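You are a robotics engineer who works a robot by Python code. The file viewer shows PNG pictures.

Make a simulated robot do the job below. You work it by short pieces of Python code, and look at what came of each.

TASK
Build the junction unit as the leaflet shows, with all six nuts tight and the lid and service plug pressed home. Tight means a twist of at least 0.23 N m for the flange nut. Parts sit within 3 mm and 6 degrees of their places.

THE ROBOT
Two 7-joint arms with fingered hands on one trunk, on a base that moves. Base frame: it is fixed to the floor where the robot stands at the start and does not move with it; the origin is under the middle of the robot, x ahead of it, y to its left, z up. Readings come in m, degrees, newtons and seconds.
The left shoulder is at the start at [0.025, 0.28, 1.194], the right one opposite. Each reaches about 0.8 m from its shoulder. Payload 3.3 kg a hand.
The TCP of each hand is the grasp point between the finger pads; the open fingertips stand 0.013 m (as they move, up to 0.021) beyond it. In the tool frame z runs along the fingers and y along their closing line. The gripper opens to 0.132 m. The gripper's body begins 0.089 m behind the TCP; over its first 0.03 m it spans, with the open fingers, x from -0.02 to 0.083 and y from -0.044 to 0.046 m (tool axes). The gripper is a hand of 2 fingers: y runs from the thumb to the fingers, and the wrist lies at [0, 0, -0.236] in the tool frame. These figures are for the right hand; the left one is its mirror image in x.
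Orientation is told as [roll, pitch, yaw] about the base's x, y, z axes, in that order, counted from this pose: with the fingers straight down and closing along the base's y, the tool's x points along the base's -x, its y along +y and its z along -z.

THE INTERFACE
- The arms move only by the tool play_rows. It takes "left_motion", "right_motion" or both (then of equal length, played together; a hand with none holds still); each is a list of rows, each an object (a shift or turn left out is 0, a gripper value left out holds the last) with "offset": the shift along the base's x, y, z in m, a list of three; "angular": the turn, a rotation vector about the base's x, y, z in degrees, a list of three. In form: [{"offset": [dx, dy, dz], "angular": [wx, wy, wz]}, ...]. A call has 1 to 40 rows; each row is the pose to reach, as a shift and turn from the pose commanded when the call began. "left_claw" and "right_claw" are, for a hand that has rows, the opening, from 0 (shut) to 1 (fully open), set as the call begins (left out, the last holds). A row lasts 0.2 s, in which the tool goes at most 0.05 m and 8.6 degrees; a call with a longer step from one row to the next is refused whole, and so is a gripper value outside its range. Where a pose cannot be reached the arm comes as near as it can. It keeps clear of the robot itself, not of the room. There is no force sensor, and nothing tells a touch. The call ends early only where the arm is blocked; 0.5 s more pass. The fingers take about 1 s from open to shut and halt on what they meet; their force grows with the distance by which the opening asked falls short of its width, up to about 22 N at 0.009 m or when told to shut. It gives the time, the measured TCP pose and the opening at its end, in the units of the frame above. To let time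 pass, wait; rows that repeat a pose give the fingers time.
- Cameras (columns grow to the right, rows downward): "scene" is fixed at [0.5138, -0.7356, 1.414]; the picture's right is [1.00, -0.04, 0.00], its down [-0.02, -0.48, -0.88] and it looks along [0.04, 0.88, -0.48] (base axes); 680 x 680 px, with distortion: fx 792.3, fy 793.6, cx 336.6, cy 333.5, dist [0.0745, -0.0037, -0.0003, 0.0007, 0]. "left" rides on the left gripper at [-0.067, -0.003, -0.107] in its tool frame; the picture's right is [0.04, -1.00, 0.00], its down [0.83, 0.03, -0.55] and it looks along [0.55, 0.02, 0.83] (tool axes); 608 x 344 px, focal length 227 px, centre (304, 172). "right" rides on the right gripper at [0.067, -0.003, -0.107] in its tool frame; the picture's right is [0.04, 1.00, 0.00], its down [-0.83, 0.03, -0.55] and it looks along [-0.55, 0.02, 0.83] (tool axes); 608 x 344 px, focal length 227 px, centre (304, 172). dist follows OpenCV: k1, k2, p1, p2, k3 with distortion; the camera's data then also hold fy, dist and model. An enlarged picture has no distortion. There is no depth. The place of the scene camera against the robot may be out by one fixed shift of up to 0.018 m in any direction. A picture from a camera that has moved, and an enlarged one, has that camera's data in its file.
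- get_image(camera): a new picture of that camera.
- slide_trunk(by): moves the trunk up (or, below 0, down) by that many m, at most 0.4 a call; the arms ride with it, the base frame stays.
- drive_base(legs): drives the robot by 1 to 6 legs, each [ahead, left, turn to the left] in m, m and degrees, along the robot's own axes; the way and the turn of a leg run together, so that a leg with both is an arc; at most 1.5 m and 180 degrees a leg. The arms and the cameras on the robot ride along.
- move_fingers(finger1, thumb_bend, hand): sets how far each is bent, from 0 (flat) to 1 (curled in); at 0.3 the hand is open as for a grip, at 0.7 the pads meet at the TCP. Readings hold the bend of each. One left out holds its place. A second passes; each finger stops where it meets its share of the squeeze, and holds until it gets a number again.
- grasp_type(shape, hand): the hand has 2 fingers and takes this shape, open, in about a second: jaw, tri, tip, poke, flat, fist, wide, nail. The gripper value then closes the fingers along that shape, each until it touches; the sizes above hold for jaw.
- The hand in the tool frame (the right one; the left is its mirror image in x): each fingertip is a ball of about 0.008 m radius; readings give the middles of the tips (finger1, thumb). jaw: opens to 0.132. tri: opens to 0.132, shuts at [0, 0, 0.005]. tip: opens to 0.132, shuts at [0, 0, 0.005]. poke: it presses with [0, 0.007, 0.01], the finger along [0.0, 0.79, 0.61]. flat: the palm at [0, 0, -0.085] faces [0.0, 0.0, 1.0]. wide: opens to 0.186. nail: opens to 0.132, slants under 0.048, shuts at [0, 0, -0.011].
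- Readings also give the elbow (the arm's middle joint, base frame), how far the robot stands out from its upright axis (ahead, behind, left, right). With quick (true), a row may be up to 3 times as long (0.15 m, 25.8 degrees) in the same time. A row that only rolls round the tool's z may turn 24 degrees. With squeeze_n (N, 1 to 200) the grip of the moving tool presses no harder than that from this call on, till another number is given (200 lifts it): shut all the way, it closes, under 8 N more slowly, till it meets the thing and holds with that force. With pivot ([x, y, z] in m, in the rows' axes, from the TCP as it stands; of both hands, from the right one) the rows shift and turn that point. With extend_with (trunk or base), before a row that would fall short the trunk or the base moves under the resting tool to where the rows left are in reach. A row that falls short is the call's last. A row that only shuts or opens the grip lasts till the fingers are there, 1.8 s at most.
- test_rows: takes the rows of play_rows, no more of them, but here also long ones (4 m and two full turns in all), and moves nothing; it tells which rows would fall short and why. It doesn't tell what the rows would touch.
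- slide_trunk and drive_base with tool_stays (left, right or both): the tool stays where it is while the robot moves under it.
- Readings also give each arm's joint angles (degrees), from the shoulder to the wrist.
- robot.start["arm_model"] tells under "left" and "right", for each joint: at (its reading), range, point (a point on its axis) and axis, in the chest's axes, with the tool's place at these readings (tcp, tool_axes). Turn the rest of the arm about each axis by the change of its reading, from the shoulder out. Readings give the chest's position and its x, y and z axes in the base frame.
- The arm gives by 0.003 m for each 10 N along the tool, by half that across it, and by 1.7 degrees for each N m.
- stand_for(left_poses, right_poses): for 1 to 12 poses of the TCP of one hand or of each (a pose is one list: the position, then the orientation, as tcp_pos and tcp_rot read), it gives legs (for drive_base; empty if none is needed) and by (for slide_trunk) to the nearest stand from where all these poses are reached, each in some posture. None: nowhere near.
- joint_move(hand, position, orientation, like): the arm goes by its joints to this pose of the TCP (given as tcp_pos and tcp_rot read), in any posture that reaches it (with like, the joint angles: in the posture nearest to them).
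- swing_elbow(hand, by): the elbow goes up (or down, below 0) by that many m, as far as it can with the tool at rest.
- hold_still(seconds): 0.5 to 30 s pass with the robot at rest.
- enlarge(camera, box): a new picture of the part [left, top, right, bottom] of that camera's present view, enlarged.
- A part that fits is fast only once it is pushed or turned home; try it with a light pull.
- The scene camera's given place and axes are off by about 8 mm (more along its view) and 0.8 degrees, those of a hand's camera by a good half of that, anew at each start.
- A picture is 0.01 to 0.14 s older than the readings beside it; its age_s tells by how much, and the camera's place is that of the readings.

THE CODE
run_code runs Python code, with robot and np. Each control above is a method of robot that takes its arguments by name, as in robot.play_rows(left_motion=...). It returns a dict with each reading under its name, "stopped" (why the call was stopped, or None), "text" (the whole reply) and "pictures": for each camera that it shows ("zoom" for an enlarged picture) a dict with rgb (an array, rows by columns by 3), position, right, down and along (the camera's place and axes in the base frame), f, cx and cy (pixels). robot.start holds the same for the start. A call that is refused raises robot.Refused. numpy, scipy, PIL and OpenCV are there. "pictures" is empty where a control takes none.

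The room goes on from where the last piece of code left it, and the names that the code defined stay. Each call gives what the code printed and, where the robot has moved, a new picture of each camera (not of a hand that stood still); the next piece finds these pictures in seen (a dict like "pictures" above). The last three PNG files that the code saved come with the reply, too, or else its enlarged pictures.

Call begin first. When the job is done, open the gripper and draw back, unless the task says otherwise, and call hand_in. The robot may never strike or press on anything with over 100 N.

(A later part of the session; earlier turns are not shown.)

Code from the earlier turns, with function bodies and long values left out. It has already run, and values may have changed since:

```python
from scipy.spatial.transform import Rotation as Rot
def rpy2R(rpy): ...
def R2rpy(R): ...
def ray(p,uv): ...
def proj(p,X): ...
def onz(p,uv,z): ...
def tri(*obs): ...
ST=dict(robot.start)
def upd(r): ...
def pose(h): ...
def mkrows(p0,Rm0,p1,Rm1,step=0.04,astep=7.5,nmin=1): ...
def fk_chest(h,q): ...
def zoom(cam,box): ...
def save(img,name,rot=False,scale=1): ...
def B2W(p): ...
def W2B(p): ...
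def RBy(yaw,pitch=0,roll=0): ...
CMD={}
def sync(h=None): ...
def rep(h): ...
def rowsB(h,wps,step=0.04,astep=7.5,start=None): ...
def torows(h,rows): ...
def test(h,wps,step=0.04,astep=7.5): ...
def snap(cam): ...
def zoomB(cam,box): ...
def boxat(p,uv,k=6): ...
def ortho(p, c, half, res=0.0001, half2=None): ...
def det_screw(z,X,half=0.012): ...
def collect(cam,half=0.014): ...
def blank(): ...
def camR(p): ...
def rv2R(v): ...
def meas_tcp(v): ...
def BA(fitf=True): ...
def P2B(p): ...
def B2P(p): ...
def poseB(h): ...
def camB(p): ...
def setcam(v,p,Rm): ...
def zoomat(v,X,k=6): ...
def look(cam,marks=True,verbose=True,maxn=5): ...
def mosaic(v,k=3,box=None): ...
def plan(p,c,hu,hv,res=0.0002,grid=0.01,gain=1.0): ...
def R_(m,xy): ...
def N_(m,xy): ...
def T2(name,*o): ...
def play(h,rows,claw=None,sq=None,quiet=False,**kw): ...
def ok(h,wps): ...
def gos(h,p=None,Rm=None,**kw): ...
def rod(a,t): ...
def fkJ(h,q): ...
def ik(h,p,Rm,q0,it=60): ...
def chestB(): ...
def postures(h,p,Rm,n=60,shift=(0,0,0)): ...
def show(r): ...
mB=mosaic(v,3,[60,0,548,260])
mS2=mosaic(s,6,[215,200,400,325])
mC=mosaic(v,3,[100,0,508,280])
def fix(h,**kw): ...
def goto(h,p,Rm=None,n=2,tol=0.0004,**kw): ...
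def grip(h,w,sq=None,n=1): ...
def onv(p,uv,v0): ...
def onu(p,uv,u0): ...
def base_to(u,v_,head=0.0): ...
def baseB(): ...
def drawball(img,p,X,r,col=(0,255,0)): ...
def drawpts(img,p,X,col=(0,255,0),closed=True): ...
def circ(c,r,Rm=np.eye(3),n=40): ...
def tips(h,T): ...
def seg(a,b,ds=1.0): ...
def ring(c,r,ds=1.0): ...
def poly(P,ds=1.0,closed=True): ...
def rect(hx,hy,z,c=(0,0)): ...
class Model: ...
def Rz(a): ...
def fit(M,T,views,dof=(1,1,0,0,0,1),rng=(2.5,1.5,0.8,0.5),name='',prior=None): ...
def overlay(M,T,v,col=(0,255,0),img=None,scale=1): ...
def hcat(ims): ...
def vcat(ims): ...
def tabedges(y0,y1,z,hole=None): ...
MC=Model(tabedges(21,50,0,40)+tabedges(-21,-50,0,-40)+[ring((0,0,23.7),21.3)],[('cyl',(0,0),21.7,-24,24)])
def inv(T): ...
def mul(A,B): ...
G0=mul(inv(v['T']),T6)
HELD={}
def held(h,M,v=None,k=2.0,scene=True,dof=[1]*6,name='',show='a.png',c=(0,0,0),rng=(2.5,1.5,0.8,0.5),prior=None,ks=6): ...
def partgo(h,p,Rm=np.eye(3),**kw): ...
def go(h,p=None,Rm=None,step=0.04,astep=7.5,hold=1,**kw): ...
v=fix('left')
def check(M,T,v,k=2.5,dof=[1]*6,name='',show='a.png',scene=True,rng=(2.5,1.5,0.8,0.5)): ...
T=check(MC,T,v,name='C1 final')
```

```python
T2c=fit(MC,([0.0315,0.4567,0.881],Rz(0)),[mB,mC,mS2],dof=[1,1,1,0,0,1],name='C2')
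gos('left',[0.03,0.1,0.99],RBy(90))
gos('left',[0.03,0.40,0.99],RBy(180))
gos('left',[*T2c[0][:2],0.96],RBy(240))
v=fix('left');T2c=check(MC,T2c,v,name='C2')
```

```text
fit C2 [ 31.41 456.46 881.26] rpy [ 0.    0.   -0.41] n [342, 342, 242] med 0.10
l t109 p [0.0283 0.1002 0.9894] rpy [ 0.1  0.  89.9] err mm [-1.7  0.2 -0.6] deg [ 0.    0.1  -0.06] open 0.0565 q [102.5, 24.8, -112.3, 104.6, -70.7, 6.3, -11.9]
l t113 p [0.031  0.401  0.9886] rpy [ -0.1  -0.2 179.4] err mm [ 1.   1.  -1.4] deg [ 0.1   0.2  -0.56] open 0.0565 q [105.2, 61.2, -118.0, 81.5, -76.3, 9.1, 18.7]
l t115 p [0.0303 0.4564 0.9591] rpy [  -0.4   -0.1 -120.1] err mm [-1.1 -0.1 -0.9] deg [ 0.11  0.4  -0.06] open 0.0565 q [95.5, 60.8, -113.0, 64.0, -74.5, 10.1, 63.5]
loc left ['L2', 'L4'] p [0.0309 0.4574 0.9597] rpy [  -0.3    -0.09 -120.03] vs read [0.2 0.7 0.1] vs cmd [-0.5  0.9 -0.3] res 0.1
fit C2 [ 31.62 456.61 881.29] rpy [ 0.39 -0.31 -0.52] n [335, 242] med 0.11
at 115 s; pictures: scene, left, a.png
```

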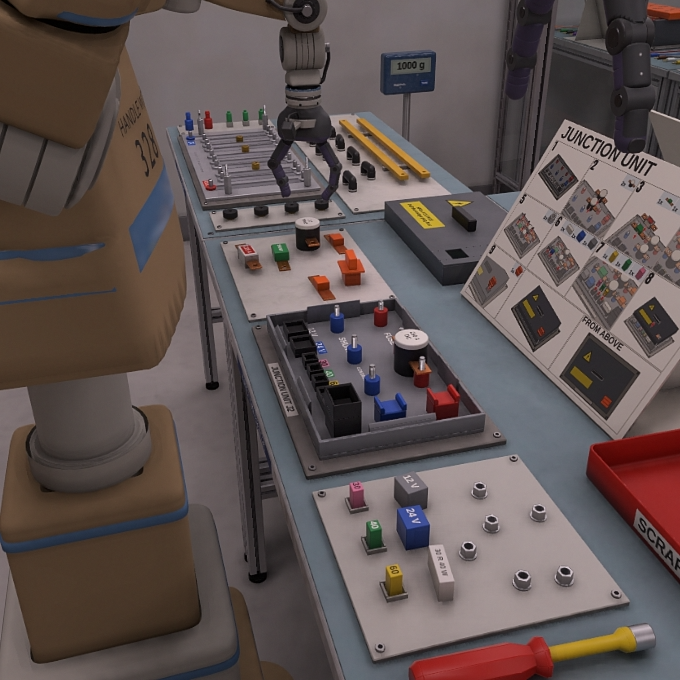

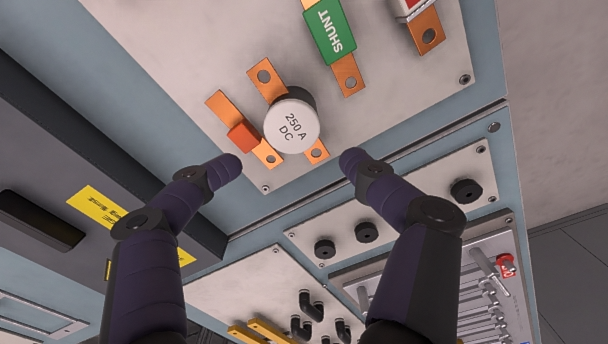

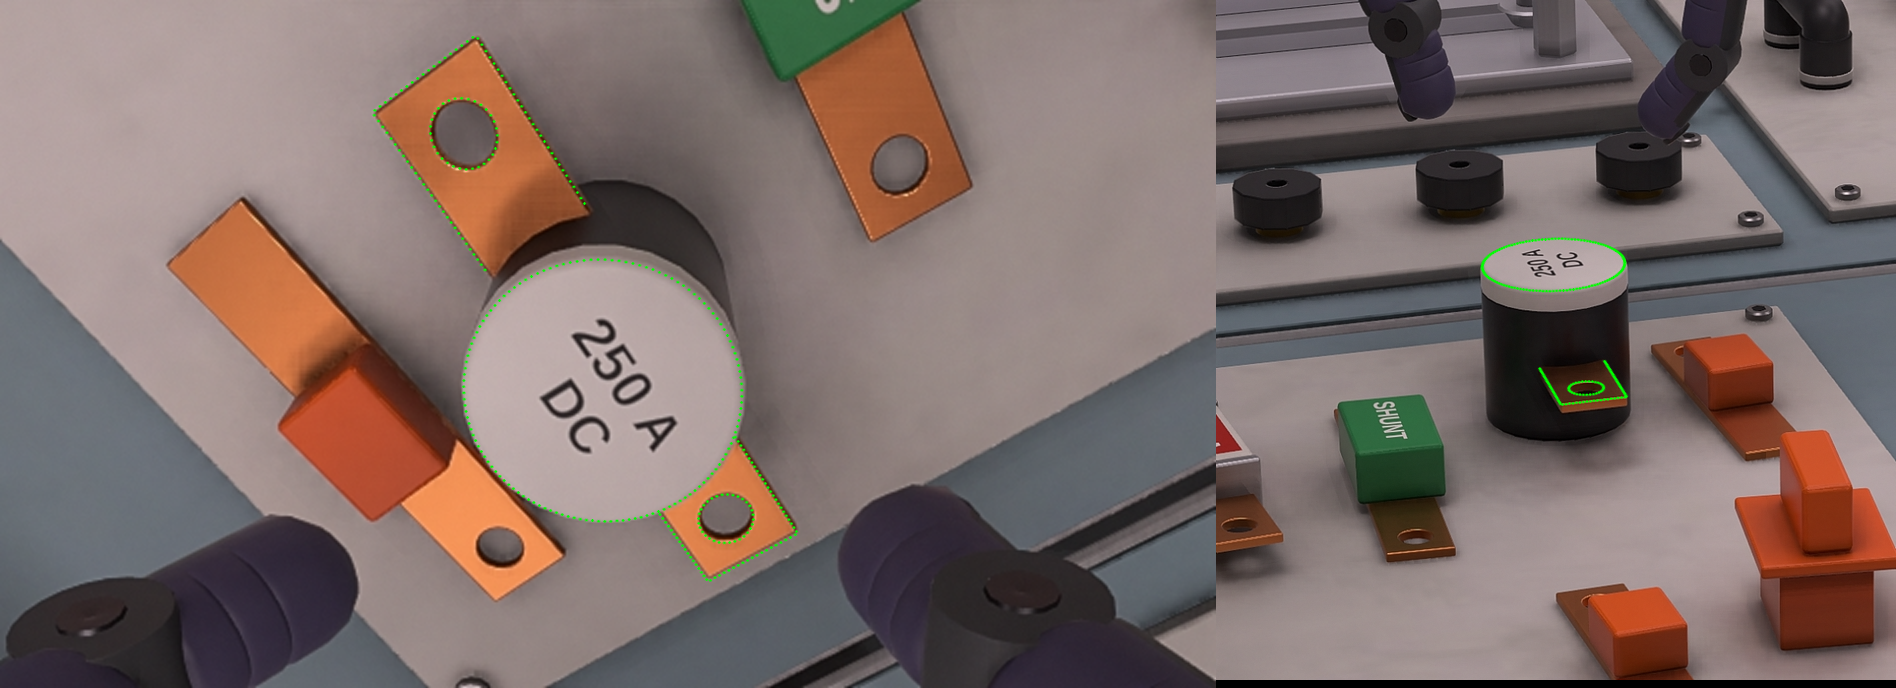

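```python
v=goto('left',[*T2c[0][:2],0.915],RBy(239.5),n=1,step=0.02)
v=goto('left',[*T2c[0][:2],0.898],RBy(239.5),n=2,step=0.008,tol=0.0007)
grip('left',0.0)
v=fix('left');HELD['left']=mul(inv(v['T']),(T2c[0],Rz(180-0.5)))
T=held('left',MC,v,name='gripped')
go('left',CMD['left'][0]+[0,0,0.075],step=0.015)
gos('left',[0.02,0.3,0.98],RBy(150),step=0.03)
partgo('left',[-0.004,0.1,0.96],step=0.03)
partgo('left',[-0.004,-0.01,0.95],step=0.03)
T=held('left',MC,name='over')
```

```text
loc left ['L2', 'L4'] p [0.0307 0.4578 0.9148] rpy [   0.07   -0.08 -120.64] vs read [0.7 1.3 0.3] vs cmd [-0.9  1.2 -0.2] res 0.2
loc left ['L2', 'L4'] p [0.0322 0.455  0.8976] rpy [   0.11   -0.07 -120.58] vs read [0.2 0.7 0.1] vs cmd [ 0.6 -1.7 -0.4] res 0.1
loc left ['L2', 'L4'] p [0.0318 0.4568 0.8988] rpy [   0.19   -0.   -120.63] vs read [-0.1 -0.5 -0.4] vs cmd [0.1 0.1 0.8] res 0.1
open 0.0385 [0.59, 0.58] [[0.0001, 0.0267, 0.0053], [-0.0002, -0.0272, 0.0041]]
loc left ['L2', 'L4'] p [0.0314 0.4574 0.8983] rpy [   0.18    0.02 -120.65] vs read [ 0.4  0.3 -0.8] vs cmd [-0.3  0.7 -0.5] res 0.2
fit gripped [ 31.79 456.64 881.48] rpy [ -0.36   0.23 179.11] n [314, 241] med 0.10
  slip mm [ 0.11  0.13 -0.19] deg [-0.02  0.42  0.4 ] open 0.0385
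l t120 p [0.0333 0.4561 0.9736] rpy [   0.1    0.  -120.7] err mm [ 1.9 -1.3  0.3] deg [ 0.02  0.08 -0.01] open 0.0384 q [97.7, 61.7, -112.4, 65.5, -76.6, 9.7, 63.0]
l t123 p [0.0176 0.2978 0.9819] rpy [  0.4   0.2 150. ] err mm [-2.4 -2.2  1.9] deg [-0.45  0.03  0.04] open 0.0384 q [105.3, 56.0, -118.6, 102.4, -72.2, 4.9, 14.5]
loc left ['U3', 'R3', 'R2', 'R4', 'R1'] p [-0.0018 -0.0152  0.9684] rpy [ 0.25 -0.26 60.62] vs read [-0.1 -0.   0.1] vs cmd [ 1.9 -4.3  1.6] res 0.2
fit over [ -2.3  -14.67 950.7 ] rpy [0.51 0.22 0.09] n [281, 241] med 0.11
  slip mm [ 0.38 -0.05  0.94] deg [-0.35 -0.48  0.29] open 0.0384
at 128 s; pictures: scene, left, a.png
```

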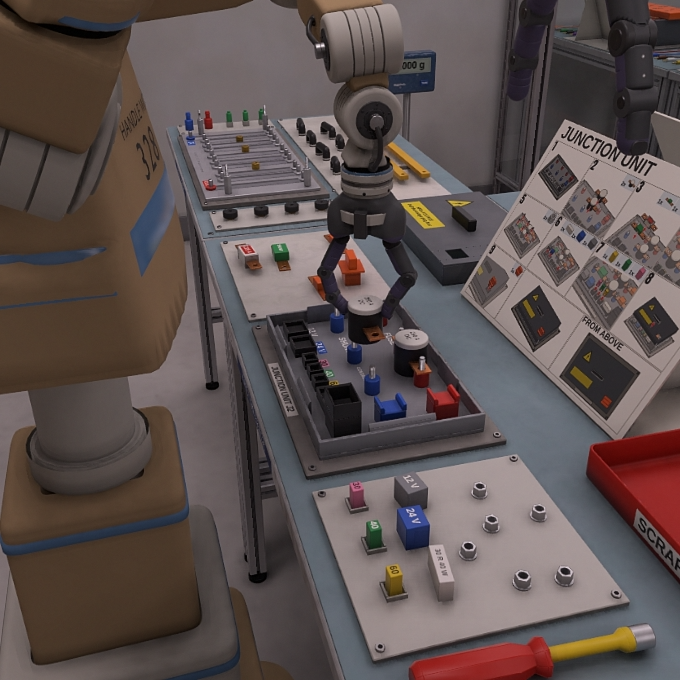

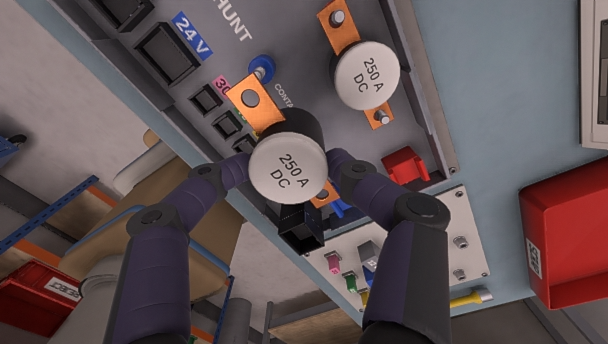

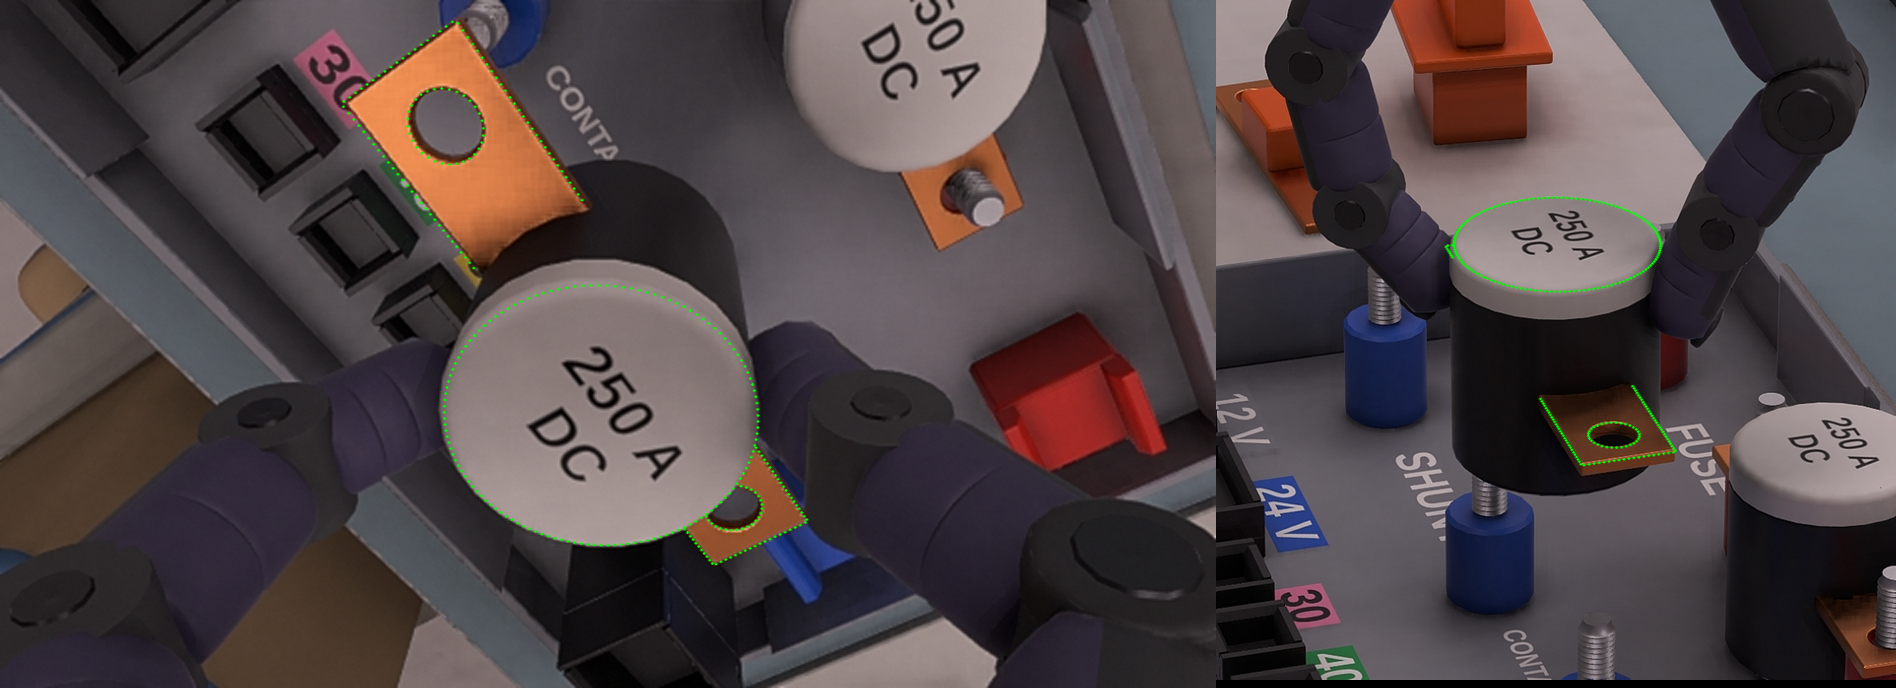

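```python
def align(h,M,p,Rm=np.eye(3),tol=0.0007,n=3,step=0.008,**kw):
    for i in range(n):
        partgo(h,p,Rm,step=step);T=held(h,M,name='align',**kw)
        ya=abs(Rot.from_matrix(T[1]@Rm.T).as_rotvec(degrees=True)[2])
        if np.linalg.norm(T[0][:2]-np.array(p)[:2])<tol and ya<0.7: return T,True
    return T,False
align('left',MC,[-0.004,-0.01,0.925],n=1)
T,good=align('left',MC,[-0.004,-0.01,0.911],step=0.005)
if good:
    partgo('left',[-0.004,-0.01,0.899],step=0.004);T=held('left',MC,name='on studs')
    if T[0][2]<0.902:
        partgo('left',[-0.004,-0.01,0.889],step=0.004);T=held('left',MC,name='seated')
```

```text
loc left ['U3', 'R3', 'R4'] p [-0.0048 -0.0083  0.9426] rpy [-0.3   0.11 60.13] vs read [ 0.2  0.3 -0.2] vs cmd [-1.2  2.  -0.1] res 0.3
fit align [ -5.17  -8.17 924.82] rpy [ 0.25 -1.85 -0.58] n [301, 239] med 0.09
  slip mm [ 0.15 -0.13  0.07] deg [ 1.38 -1.15  0.18] open 0.0384
loc left ['U3', 'R3', 'R4'] p [-0.0032 -0.0105  0.9286] rpy [ 1.34  1.01 61.03] vs read [ 0.9 -0.2  0.6] vs cmd [-0.1 -0.4 -0.2] res 0.2
fit align [ -4.05 -10.14 910.95] rpy [0.34 0.12 0.29] n [301, 247] med 0.10
  slip mm [-0.17  0.03 -0.14] deg [-0.12 -0.02  0.01] open 0.0384
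loc left ['U3', 'R3', 'R4'] p [-0.0038 -0.0108  0.9164] rpy [ 0.83  1.35 60.59] vs read [-0.3 -0.7  0.3] vs cmd [-0.6 -0.6 -0.2] res 1.4
fit on studs [ -4.49 -10.51 898.87] rpy [-0.28 -0.05 -0.18] n [289, 238] med 0.09
  slip mm [-0.16 -0.01 -0.1 ] deg [-0.06  0.11  0.04] open 0.0384
loc left ['U3', 'R3', 'R4'] p [-0.0027 -0.009   0.9077] rpy [ 0.94  1.32 60.61] vs read [-0.1 -0.9  0.3] vs cmd [0.6 1.3 1.2] res 3.0
fit seated [ -3.26  -8.85 889.91] rpy [0.37 0.45 0.18] n [290, 244] med 0.17
  slip mm [ 0.02 -0.23  0.26] deg [-0.64 -0.28 -0.36] open 0.0383
at 133 s; pictures: scene, left, a.png
```

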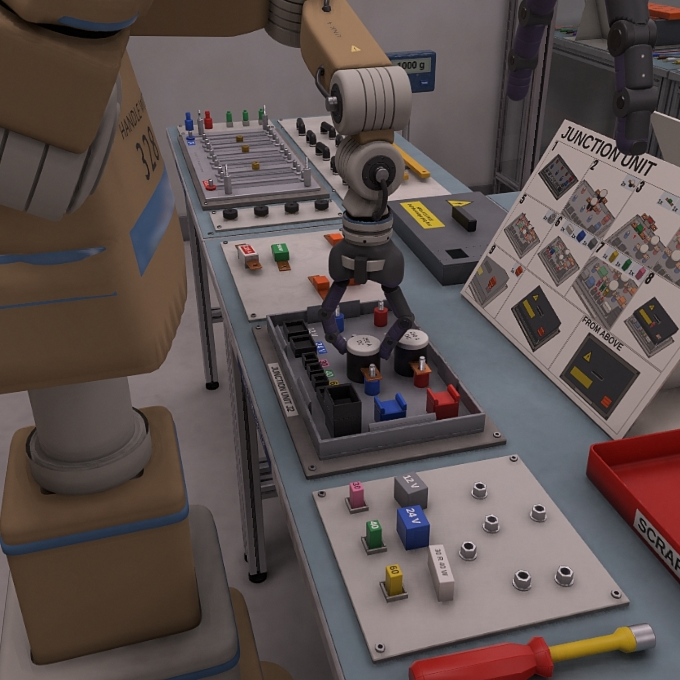

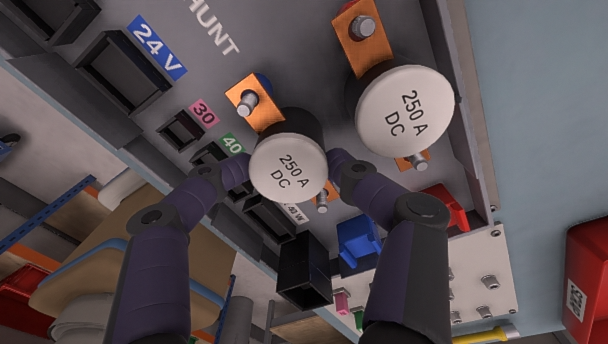

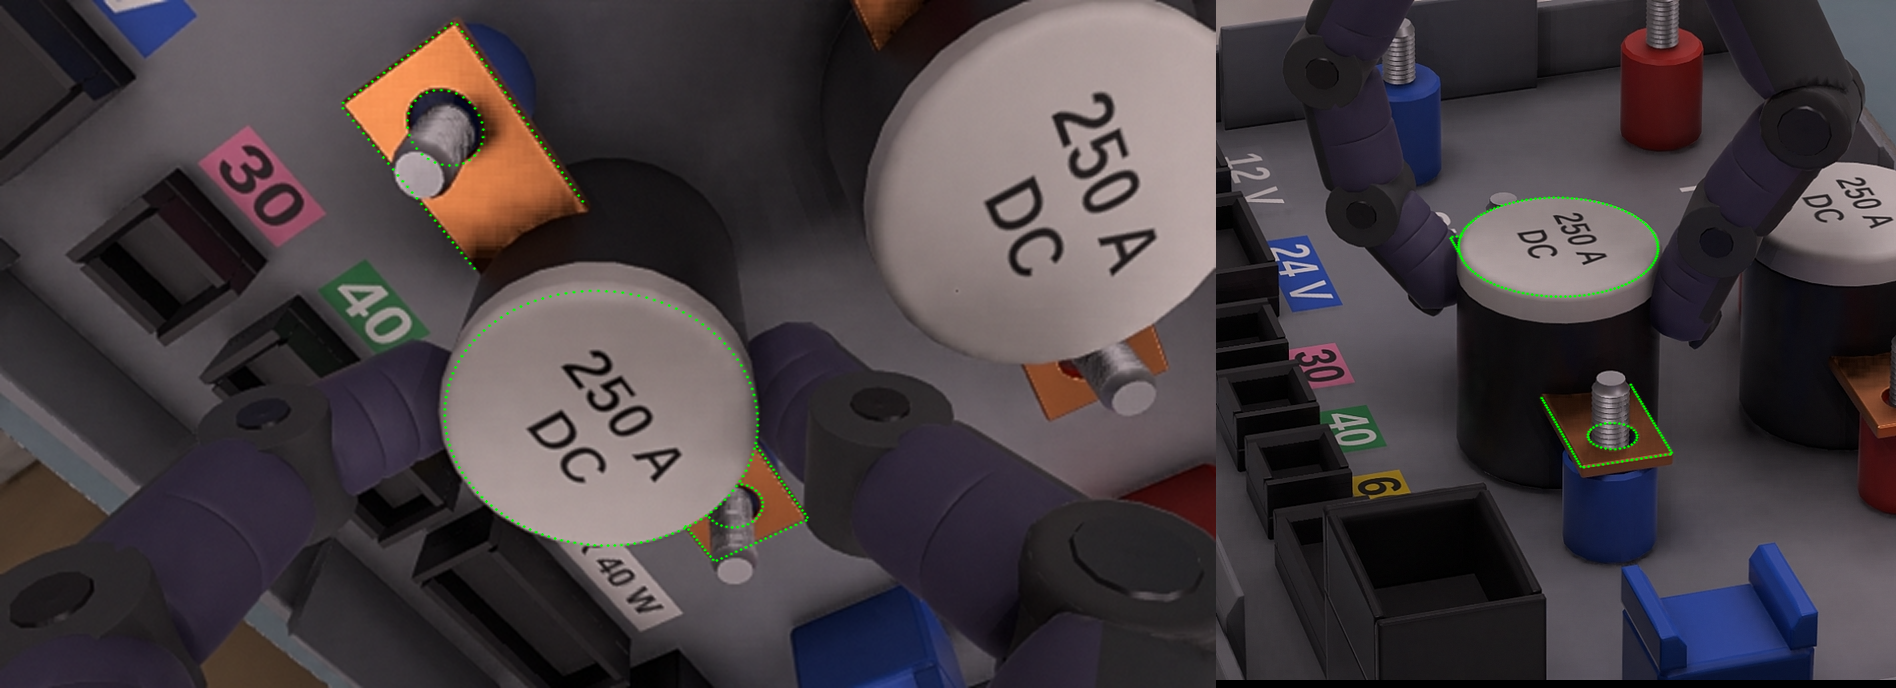

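```python
grip('left',0.051)
go('left',CMD['left'][0]+[0,0,0.05],step=0.015)
v=fix('left');TC2=check(MC,T,v,name='C2 final',show=None);TC1=check(MC,([0.0611,-0.0109,0.8897],np.eye(3)),v,name='C1',show=None)
def cbox(hx,hy,z0,z1,c=(0,0),b=0.3): return poly(rect(hx-b,hy-b,z1-b,c)),('box',(c[0]-hx,c[1]-hy,z0),(c[0]+hx,c[1]+hy,z1))
e,so=cbox(12,20,-3,17);MSH=Model(tabedges(20,55,0,45)+tabedges(-20,-55,0,-45)+e,[so])
e,so=cbox(12,24,-13.5,10.5);MF=Model(tabedges(25,55,0,45)+tabedges(-25,-55,0,-45)+e,[so])
e,so=cbox(10,13,0,14,(0,-2.5));MK=Model(tabedges(11,46,0,36)+tabedges(-16,-46,0)+e,[so])
TSH=fit(MSH,([-0.0275,0.4185,0.860],Rz(-2)),[mB,mC,mS2],dof=[1,1,1,0,0,1],name='shunt',rng=(3,2,1.5,.8,.5))
TF=fit(MF,([-0.0845,0.4175,0.870],Rz(5.5)),[mC,mS2],dof=[1,1,1,0,0,1],name='fuse')
TK1=fit(MK,([0.0125,0.2795,0.860],Rz(2.7)),[mB,mC,mS2],dof=[1,1,1,0,0,1],name='K1')
TK2=fit(MK,([0.0835,0.451,0.860],Rz(2.7)),[mB,mC,mS2],dof=[1,1,1,0,0,1],name='K2',rng=(3,2,1.5,.8,.5))
ims=[]
for m in (mC,mS2):
    im=None
    for M,T in((MSH,TSH),(MF,TF),(MK,TK1),(MK,TK2)): im=overlay(M,T,m,img=im,scale=1.5)
    ims.append(im)
save(ims[0][250:1050,400:1450],'a.png',True);save(ims[1][250:950,150:1250],'b.png')
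```

```text
open 0.051 [0.55, 0.55] [[-0.0002, 0.0334, 0.0051], [0.0001, -0.0334, 0.0052]]
l t136 p [-0.004  -0.0082  0.9568] rpy [ 0.9  1.4 60.5] err mm [-1.3  0.8 -0.9] deg [-0.09  0.   -0.07] open 0.051 q [97.6, 5.9, -112.4, 98.6, -66.8, 5.2, -28.0]
loc left ['U3', 'R3', 'R4', 'R1'] p [-0.0036 -0.0088  0.9568] rpy [ 0.9   1.35 60.54] vs read [ 0.2 -0.5 -0.3] vs cmd [-0.9  0.2 -0.9] res 0.6
fit C2 final [ -3.08  -8.81 889.78] rpy [0.64 0.89 0.22] n [311, 245] med 0.10
fit C1 [ 61.16 -10.76 889.65] rpy [0.65 0.91 0.19] n [293, 259] med 0.10
fit shunt [-27.44 418.75 859.44] rpy [ 0.    0.   -2.81] n [330, 350, 158] med 0.12
fit fuse [-84.6  417.68 869.58] rpy [0.   0.   5.61] n [350, 312] med 0.11
fit K1 [ 12.21 280.4  858.97] rpy [0.  0.  2.8] n [282, 283, 227] med 0.09
fit K2 [ 83.46 451.52 859.29] rpy [0.   0.   3.73] n [236, 254, 209] med 0.09
at 136 s; pictures: scene, left, a.png, b.png
```

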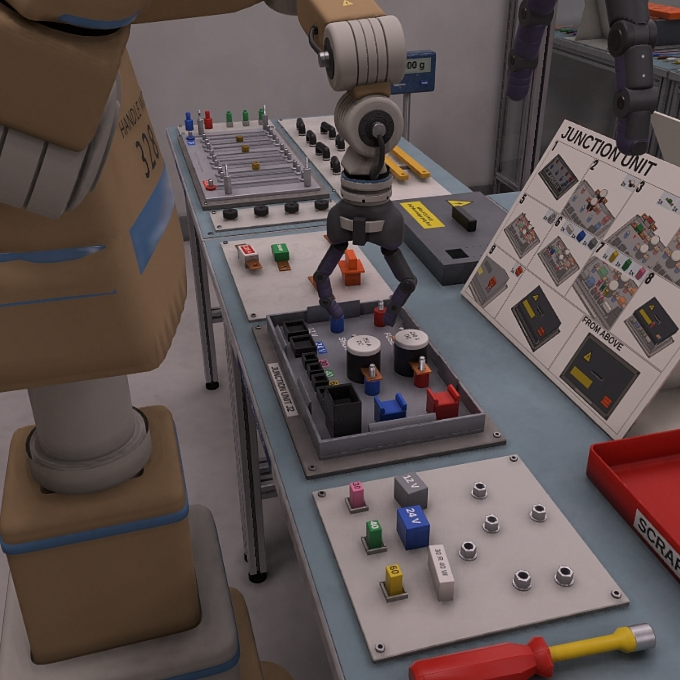

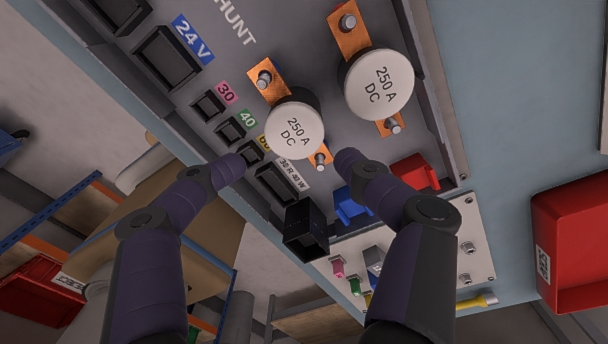

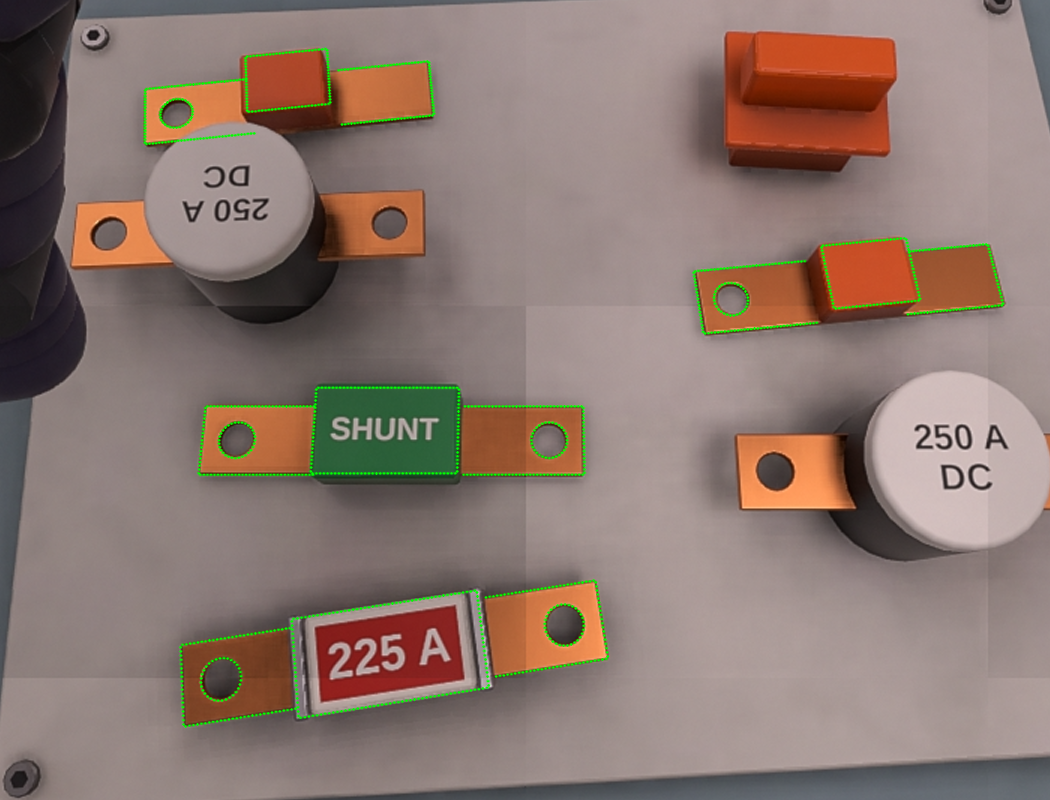

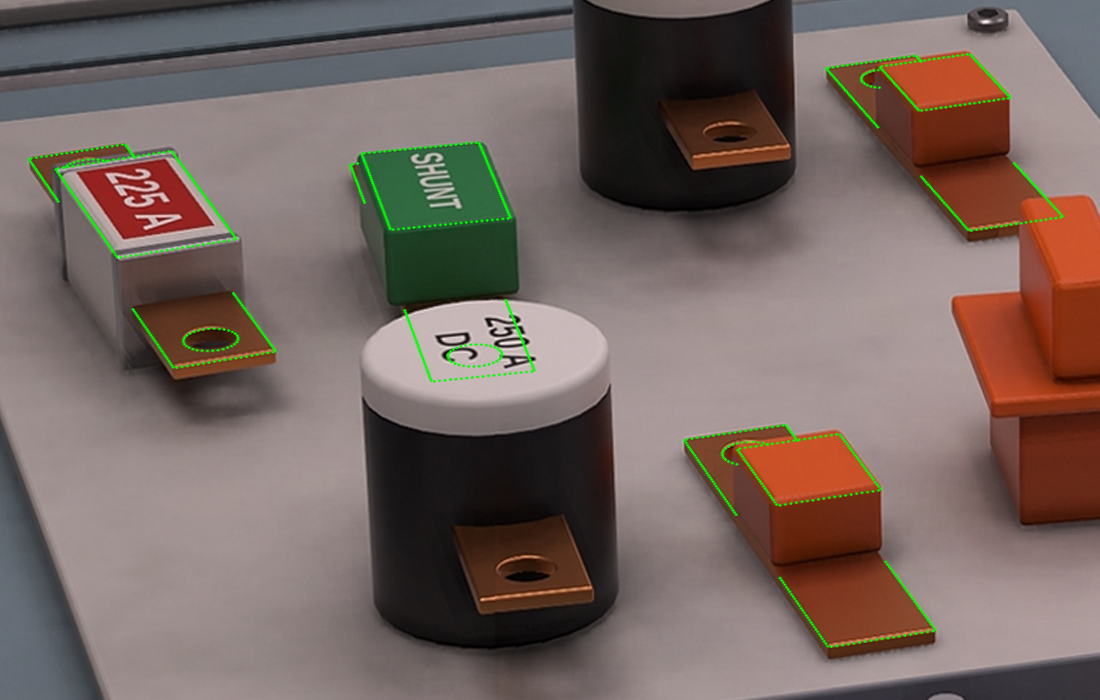

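```python
def yawof(Rm): return np.degrees(np.arctan2(Rm[1,0],Rm[0,0]))
def approach(h,p,yaw,w,above=0.03,tol=0.0006):
    p=np.array(p,float)
    if ST[h+'_opening'] is not None and abs(ST[h+'_opening']-w)>0.001: grip(h,w)
    gos(h,p+[0,0,above+0.02],RBy(yaw),quiet=True);fix(h)
    v=goto(h,p+[0,0,above*0.5],RBy(yaw),n=2,step=0.02,tol=0.001)
    v=goto(h,p,RBy(yaw),n=3,step=0.006,tol=tol)
    return v
gos('left',[-0.03,0.2,0.98],RBy(90))
gos('left',[-0.0846,0.4177,0.96],RBy(95.6))
v=approach('left',[-0.0846,0.4177,0.8785],95.6,0.034,above=0.04)
grip('left',0.0)
v=fix('left');HELD['left']=mul(inv(v['T']),TF)
T=held('left',MF,v,name='gripped',k=1.8)
```

```text
l t138 p [-0.0288  0.2001  0.9812] rpy [ 0.1  0.  90. ] err mm [1.2 0.1 1.2] deg [-0.    0.1   0.04] open 0.051 q [105.2, 46.6, -117.6, 122.3, -70.5, -0.2, -17.3]
l t140 p [-0.086   0.4184  0.9603] rpy [ 0.3  0.2 95.6] err mm [-1.4  0.7  0.3] deg [-0.23  0.28  0.04] open 0.051 q [111.1, 84.9, -123.6, 106.3, -77.0, -1.7, -64.3]
open 0.0337 [0.61, 0.59] [[-0.0003, 0.0245, 0.0048], [-0.0001, -0.0251, 0.0039]]
loc left ['L1', 'U2'] p [-0.0859  0.4184  0.9377] rpy [ 0.31 -0.28 95.67] vs read [-0.1  0.5 -0.7] vs cmd [-1.3  0.7 -0.8] res 0.3
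loc left ['L1', 'U2'] p [-0.0837  0.4182  0.8997] rpy [-0.19 -0.01 95.7 ] vs read [-0.4 -0.1  0.4] vs cmd [0.9 0.5 1.2] res 0.3
loc left ['L1', 'U2'] p [-0.0838  0.418   0.8976] rpy [-0.19 -0.02 95.65] vs read [ 0.2  0.4 -0.9] vs cmd [ 0.8  0.3 -0.9] res 0.4
loc left ['L1', 'U2'] p [-0.0842  0.4173  0.8766] rpy [ 0.32  0.15 95.72] vs read [-0.3  0.1 -0.2] vs cmd [ 0.4 -0.4 -1.9] res 0.1
loc left ['L1', 'U2'] p [-0.084   0.4174  0.8797] rpy [ 0.19  0.17 95.68] vs read [ 0.6  0.2 -0.4] vs cmd [ 0.6 -0.3  1.2] res 0.3
loc left ['L1', 'U2'] p [-0.0848  0.4169  0.8782] rpy [-0.23 -0.08 95.71] vs read [ 0.4  0.2 -0.4] vs cmd [-0.2 -0.8 -0.3] res 0.3
open 0.0211 [0.65, 0.63] [[-0.001, 0.0158, 0.0054], [-0.0002, -0.0177, 0.0043]]
loc left ['L1', 'U2'] p [-0.0847  0.417   0.8779] rpy [-0.23 -0.08 95.71] vs read [ 0.4  0.2 -0.4] vs cmd [ 0.2  0.1 -0.3] res 0.3
fit gripped [-84.58 418.06 870.2 ] rpy [-0.28  0.56  5.5 ] n [302, 300] med 0.11
  slip mm [-0.38 -0.06 -0.62] deg [-0.57  0.28  0.11] open 0.0211
at 148 s; pictures: scene, left, a.png
```

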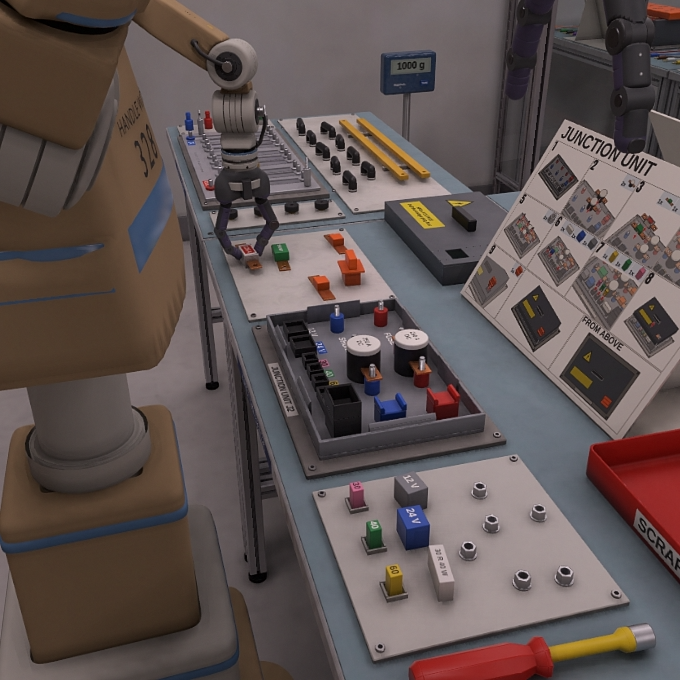

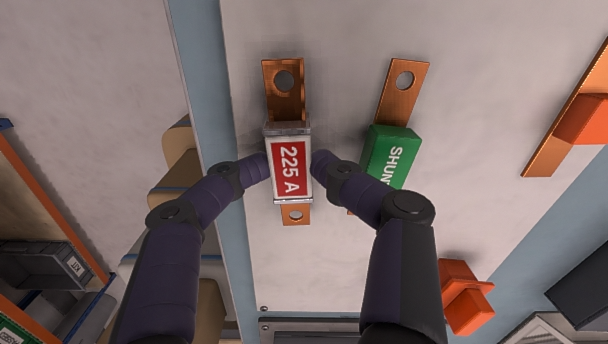

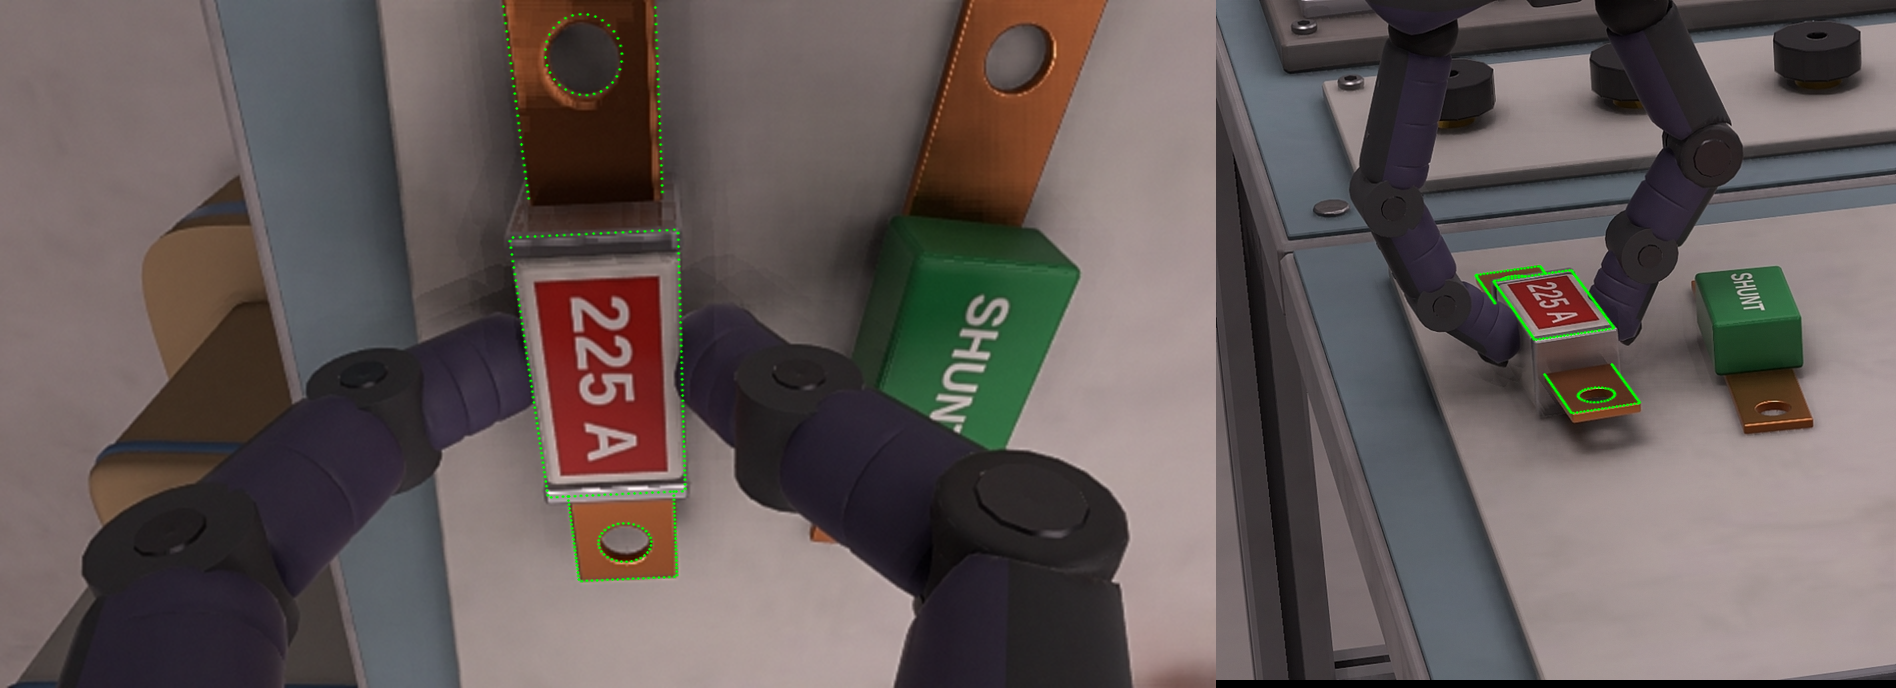

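```python
def onstuds(h,M,xy,zseat,**kw):
    partgo(h,[*xy,0.945],step=0.03);T=held(h,M,name='over',**kw)
    align(h,M,[*xy,0.922],n=1,**kw)
    T,good=align(h,M,[*xy,0.911],step=0.005,**kw)
    if not good: print('NOT ALIGNED');return T,False
    partgo(h,[*xy,0.901],step=0.004);T=held(h,M,name='on studs',**kw)
    if T[0][2]>0.904: print('HIGH');return T,False
    partgo(h,[*xy,zseat-0.0005],step=0.004);T=held(h,M,name='seated',**kw)
    return T,abs(T[0][2]-zseat)<0.001
go('left',CMD['left'][0]+[0,0,0.08],step=0.015)
partgo('left',[0.0,0.25,0.96],step=0.03)
T,good=onstuds('left',MF,[0.062,0.075],0.8927,k=1.7)
```

```text
l t150 p [-0.0829  0.4173  0.958 ] rpy [-0.4  0.  95.8] err mm [1.7 0.3 0.1] deg [-0.06 -0.18  0.13] open 0.0205 q [105.3, 85.0, -118.0, 106.7, -76.7, -2.8, -63.8]
loc left ['U3', 'R3'] p [0.0603 0.073  0.953 ] rpy [-0.79 -0.41 89.84] vs read [-0.2  0.1 -0.1] vs cmd [-1.5 -0.9  0.4] res 0.2
fit over [ 60.52  73.5  944.93] rpy [ 0.18  0.79 -0.16] n [308, 306] med 0.14
  slip mm [0.61 0.04 0.46] deg [-0.79 -0.13 -0.2 ] open 0.0205
loc left ['U3', 'R3'] p [0.0634 0.0757 0.9299] rpy [-1.57 -0.21 90.16] vs read [ 0.4 -0.1  0.3] vs cmd [ 1.8  1.1 -0.2] res 0.3
fit align [ 63.69  75.92 921.51] rpy [-0.37  0.55  0.2 ] n [315, 301] med 0.11
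  slip mm [0.18 0.09 0.27] deg [-0.53  0.35 -0.06] open 0.0204
loc left ['U3', 'R3'] p [0.0618 0.0756 0.9218] rpy [-2.19 -0.57 90.18] vs read [-0.3 -0.2  0.1] vs cmd [0.1 0.9 2.4] res 0.5
fit align [ 62.21  75.92 913.35] rpy [ 0.15 -0.58  0.2 ] n [307, 291] med 0.12
  slip mm [ 0.02 -0.08  0.1 ] deg [ 0.51 -0.17  0.02] open 0.0204
loc left ['U3', 'R3'] p [0.0619 0.0737 0.9186] rpy [-1.62 -0.79 89.66] vs read [ 0.3 -0.2  0.6] vs cmd [ 0.3 -1.  -0.9] res 0.4
fit align [ 62.23  73.92 909.4 ] rpy [-0.68  0.71 -0.25] n [315, 309] med 0.14
  slip mm [0.14 0.07 0.71] deg [-0.73  1.05 -0.09] open 0.0204
loc left ['U3', 'R3'] p [0.0614 0.0751 0.92  ] rpy [-2.2  -1.08 90.11] vs read [ 0.1  0.1 -0.2] vs cmd [-0.2  0.4 -0.2] res 0.2
fit align [ 61.78  75.22 910.74] rpy [-0.41 -0.44  0.18] n [315, 295] med 0.13
  slip mm [ 0.09 -0.04  0.05] deg [ 0.57  0.01 -0.01] open 0.0204
loc left ['U3', 'R3'] p [0.0614 0.0746 0.9104] rpy [-1.75 -1.63 89.81] vs read [-0.1  0.3 -0.4] vs cmd [-0.3 -0.2  0.2] res 0.5
fit on studs [ 61.67  74.87 901.22] rpy [ 0.08  0.53 -0.12] n [313, 269] med 0.13
  slip mm [-0.04  0.03 -0.06] deg [-0.53  0.07  0.02] open 0.0204
loc left ['U3', 'R3'] p [0.0605 0.0759 0.9024] rpy [-2.3  -1.48 89.84] vs read [ 0.2 -0.1  0.3] vs cmd [-1.1  1.1  1. ] res 0.2
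fit seated [ 61.25  76.47 893.68] rpy [ 0.51 -1.8  -0.  ] n [314, 273] med 0.15
  slip mm [-0.36 -0.32 -0.48] deg [ 1.78 -0.6  -0.14] open 0.0204
at 160 s; pictures: scene, left, a.png
```

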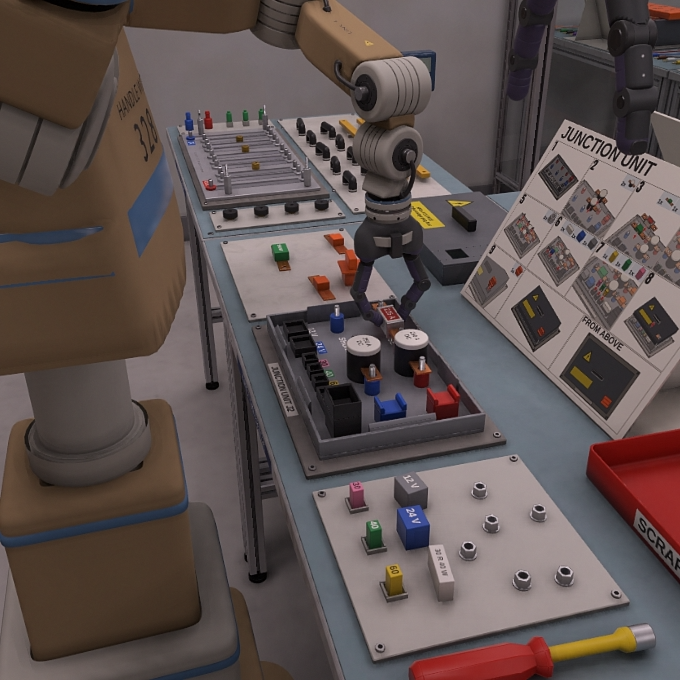

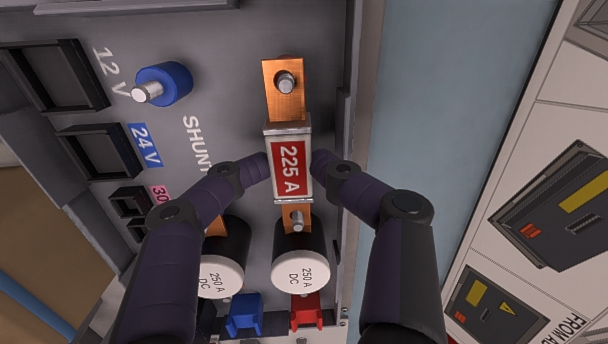

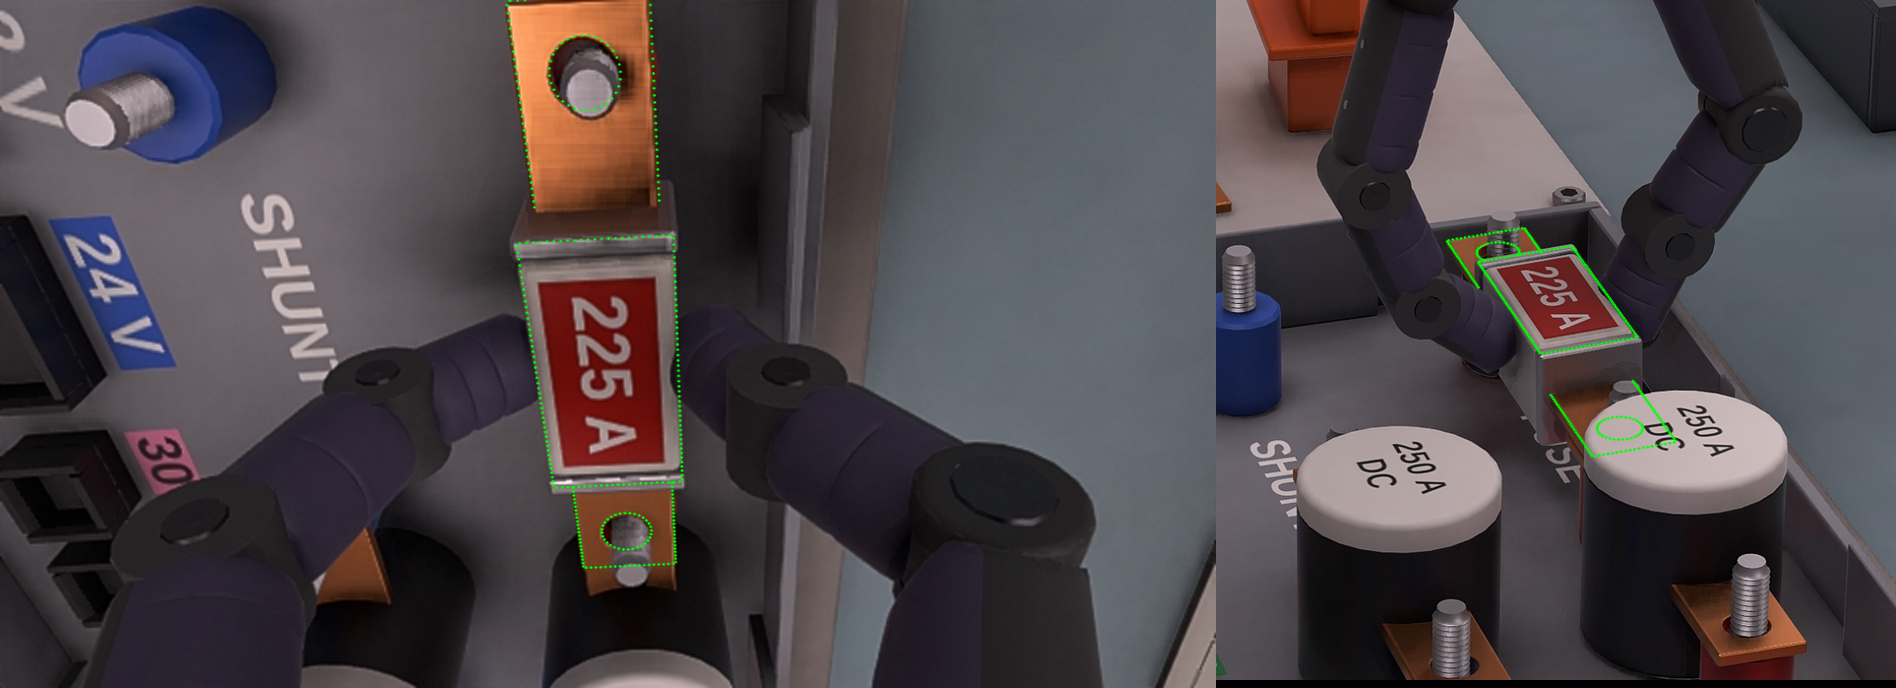

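```python
grip('left',0.030)
go('left',CMD['left'][0]+[0,0,0.05],RBy(90),step=0.012)
v=fix('left');TFf=check(MF,T,v,name='fuse final',show='b.png',k=2.2)
gos('left',[0,0.25,0.97],RBy(90))
v=approach('left',[*TSH[0][:2],0.8745],90-2.8,0.034,above=0.04)
grip('left',0.0)
v=fix('left');HELD['left']=mul(inv(v['T']),TSH)
T=held('left',MSH,v,name='gripped',k=1.7)
```

```text
open 0.0296 [0.62, 0.61] [[0.0005, 0.0216, 0.0049], [0.0004, -0.0227, 0.0038]]
l t162 p [0.0606 0.0758 0.9505] rpy [-0.3  0.1 90.4] err mm [ 0.  -0.1 -1.9] deg [-0.1  -0.3   0.44] open 0.0317 q [91.4, 17.8, -109.3, 87.3, -70.9, 1.5, -20.7]
loc left ['U3', 'R3'] p [0.0609 0.0761 0.9495] rpy [-0.28  0.05 90.36] vs read [-0.   0.3 -0.5] vs cmd [ 0.4  0.3 -2.8] res 0.3
fit fuse final [ 61.11  76.01 892.93] rpy [-0.68 -0.05 -0.13] n [318, 264] med 0.11
l t164 p [0.003  0.2503 0.9697] rpy [ 0.2 -0.1 89.7] err mm [ 3.   0.3 -0.3] deg [ 0.1   0.2  -0.26] open 0.0317 q [98.4, 51.9, -113.9, 108.9, -72.0, -0.9, -35.0]
open 0.0348 [0.6, 0.59] [[0.0002, 0.025, 0.0048], [-0.0005, -0.0257, 0.004]]
loc left ['L1', 'U2'] p [-0.028  0.419  0.934] rpy [ 0.38 -0.21 87.06] vs read [ 0.5  0.2 -0.5] vs cmd [-0.5  0.2 -0.5] res 0.2
loc left ['L1', 'U2'] p [-0.0278  0.4172  0.8955] rpy [-0.08  0.04 87.09] vs read [ 0.4 -0.  -0. ] vs cmd [-0.3 -1.5  1. ] res 0.4
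loc left ['L1', 'U2'] p [-0.0265  0.4194  0.8946] rpy [-0.07  0.03 87.07] vs read [ 0.2 -0.   0.1] vs cmd [1.  0.6 0.1] res 0.2
loc left ['L1', 'U2'] p [-0.0263  0.4181  0.8747] rpy [-0.08 -0.06 87.03] vs read [ 0.2  0.2 -0.4] vs cmd [ 1.1 -0.6  0.2] res 0.4
loc left ['L1', 'U2'] p [-0.0279  0.4191  0.8749] rpy [ 0.01 -0.02 87.64] vs read [-0.   0.3 -0.4] vs cmd [-0.4  0.4  0.4] res 0.5
loc left ['L1', 'U2'] p [-0.0267  0.4194  0.8745] rpy [ 0.04  0.05 87.05] vs read [ 0.2  0.  -0.5] vs cmd [0.7 0.6 0. ] res 0.4
open 0.0223 [0.64, 0.64] [[0.0001, 0.0193, 0.0043], [-0.0003, -0.0167, 0.0043]]
loc left ['L1', 'U2'] p [-0.0269  0.4198  0.8745] rpy [ 0.03  0.05 87.08] vs read [ 0.3  0.  -0.5] vs cmd [-0.2  0.4 -0. ] res 0.3
fit gripped [-28.88 419.84 860.17] rpy [-0.1   1.87 -2.96] n [290, 221] med 0.12
  slip mm [-1.01  1.49 -0.74] deg [-1.87  0.11  0.15] open 0.0223
at 172 s; pictures: scene, left, b.png, a.png
```

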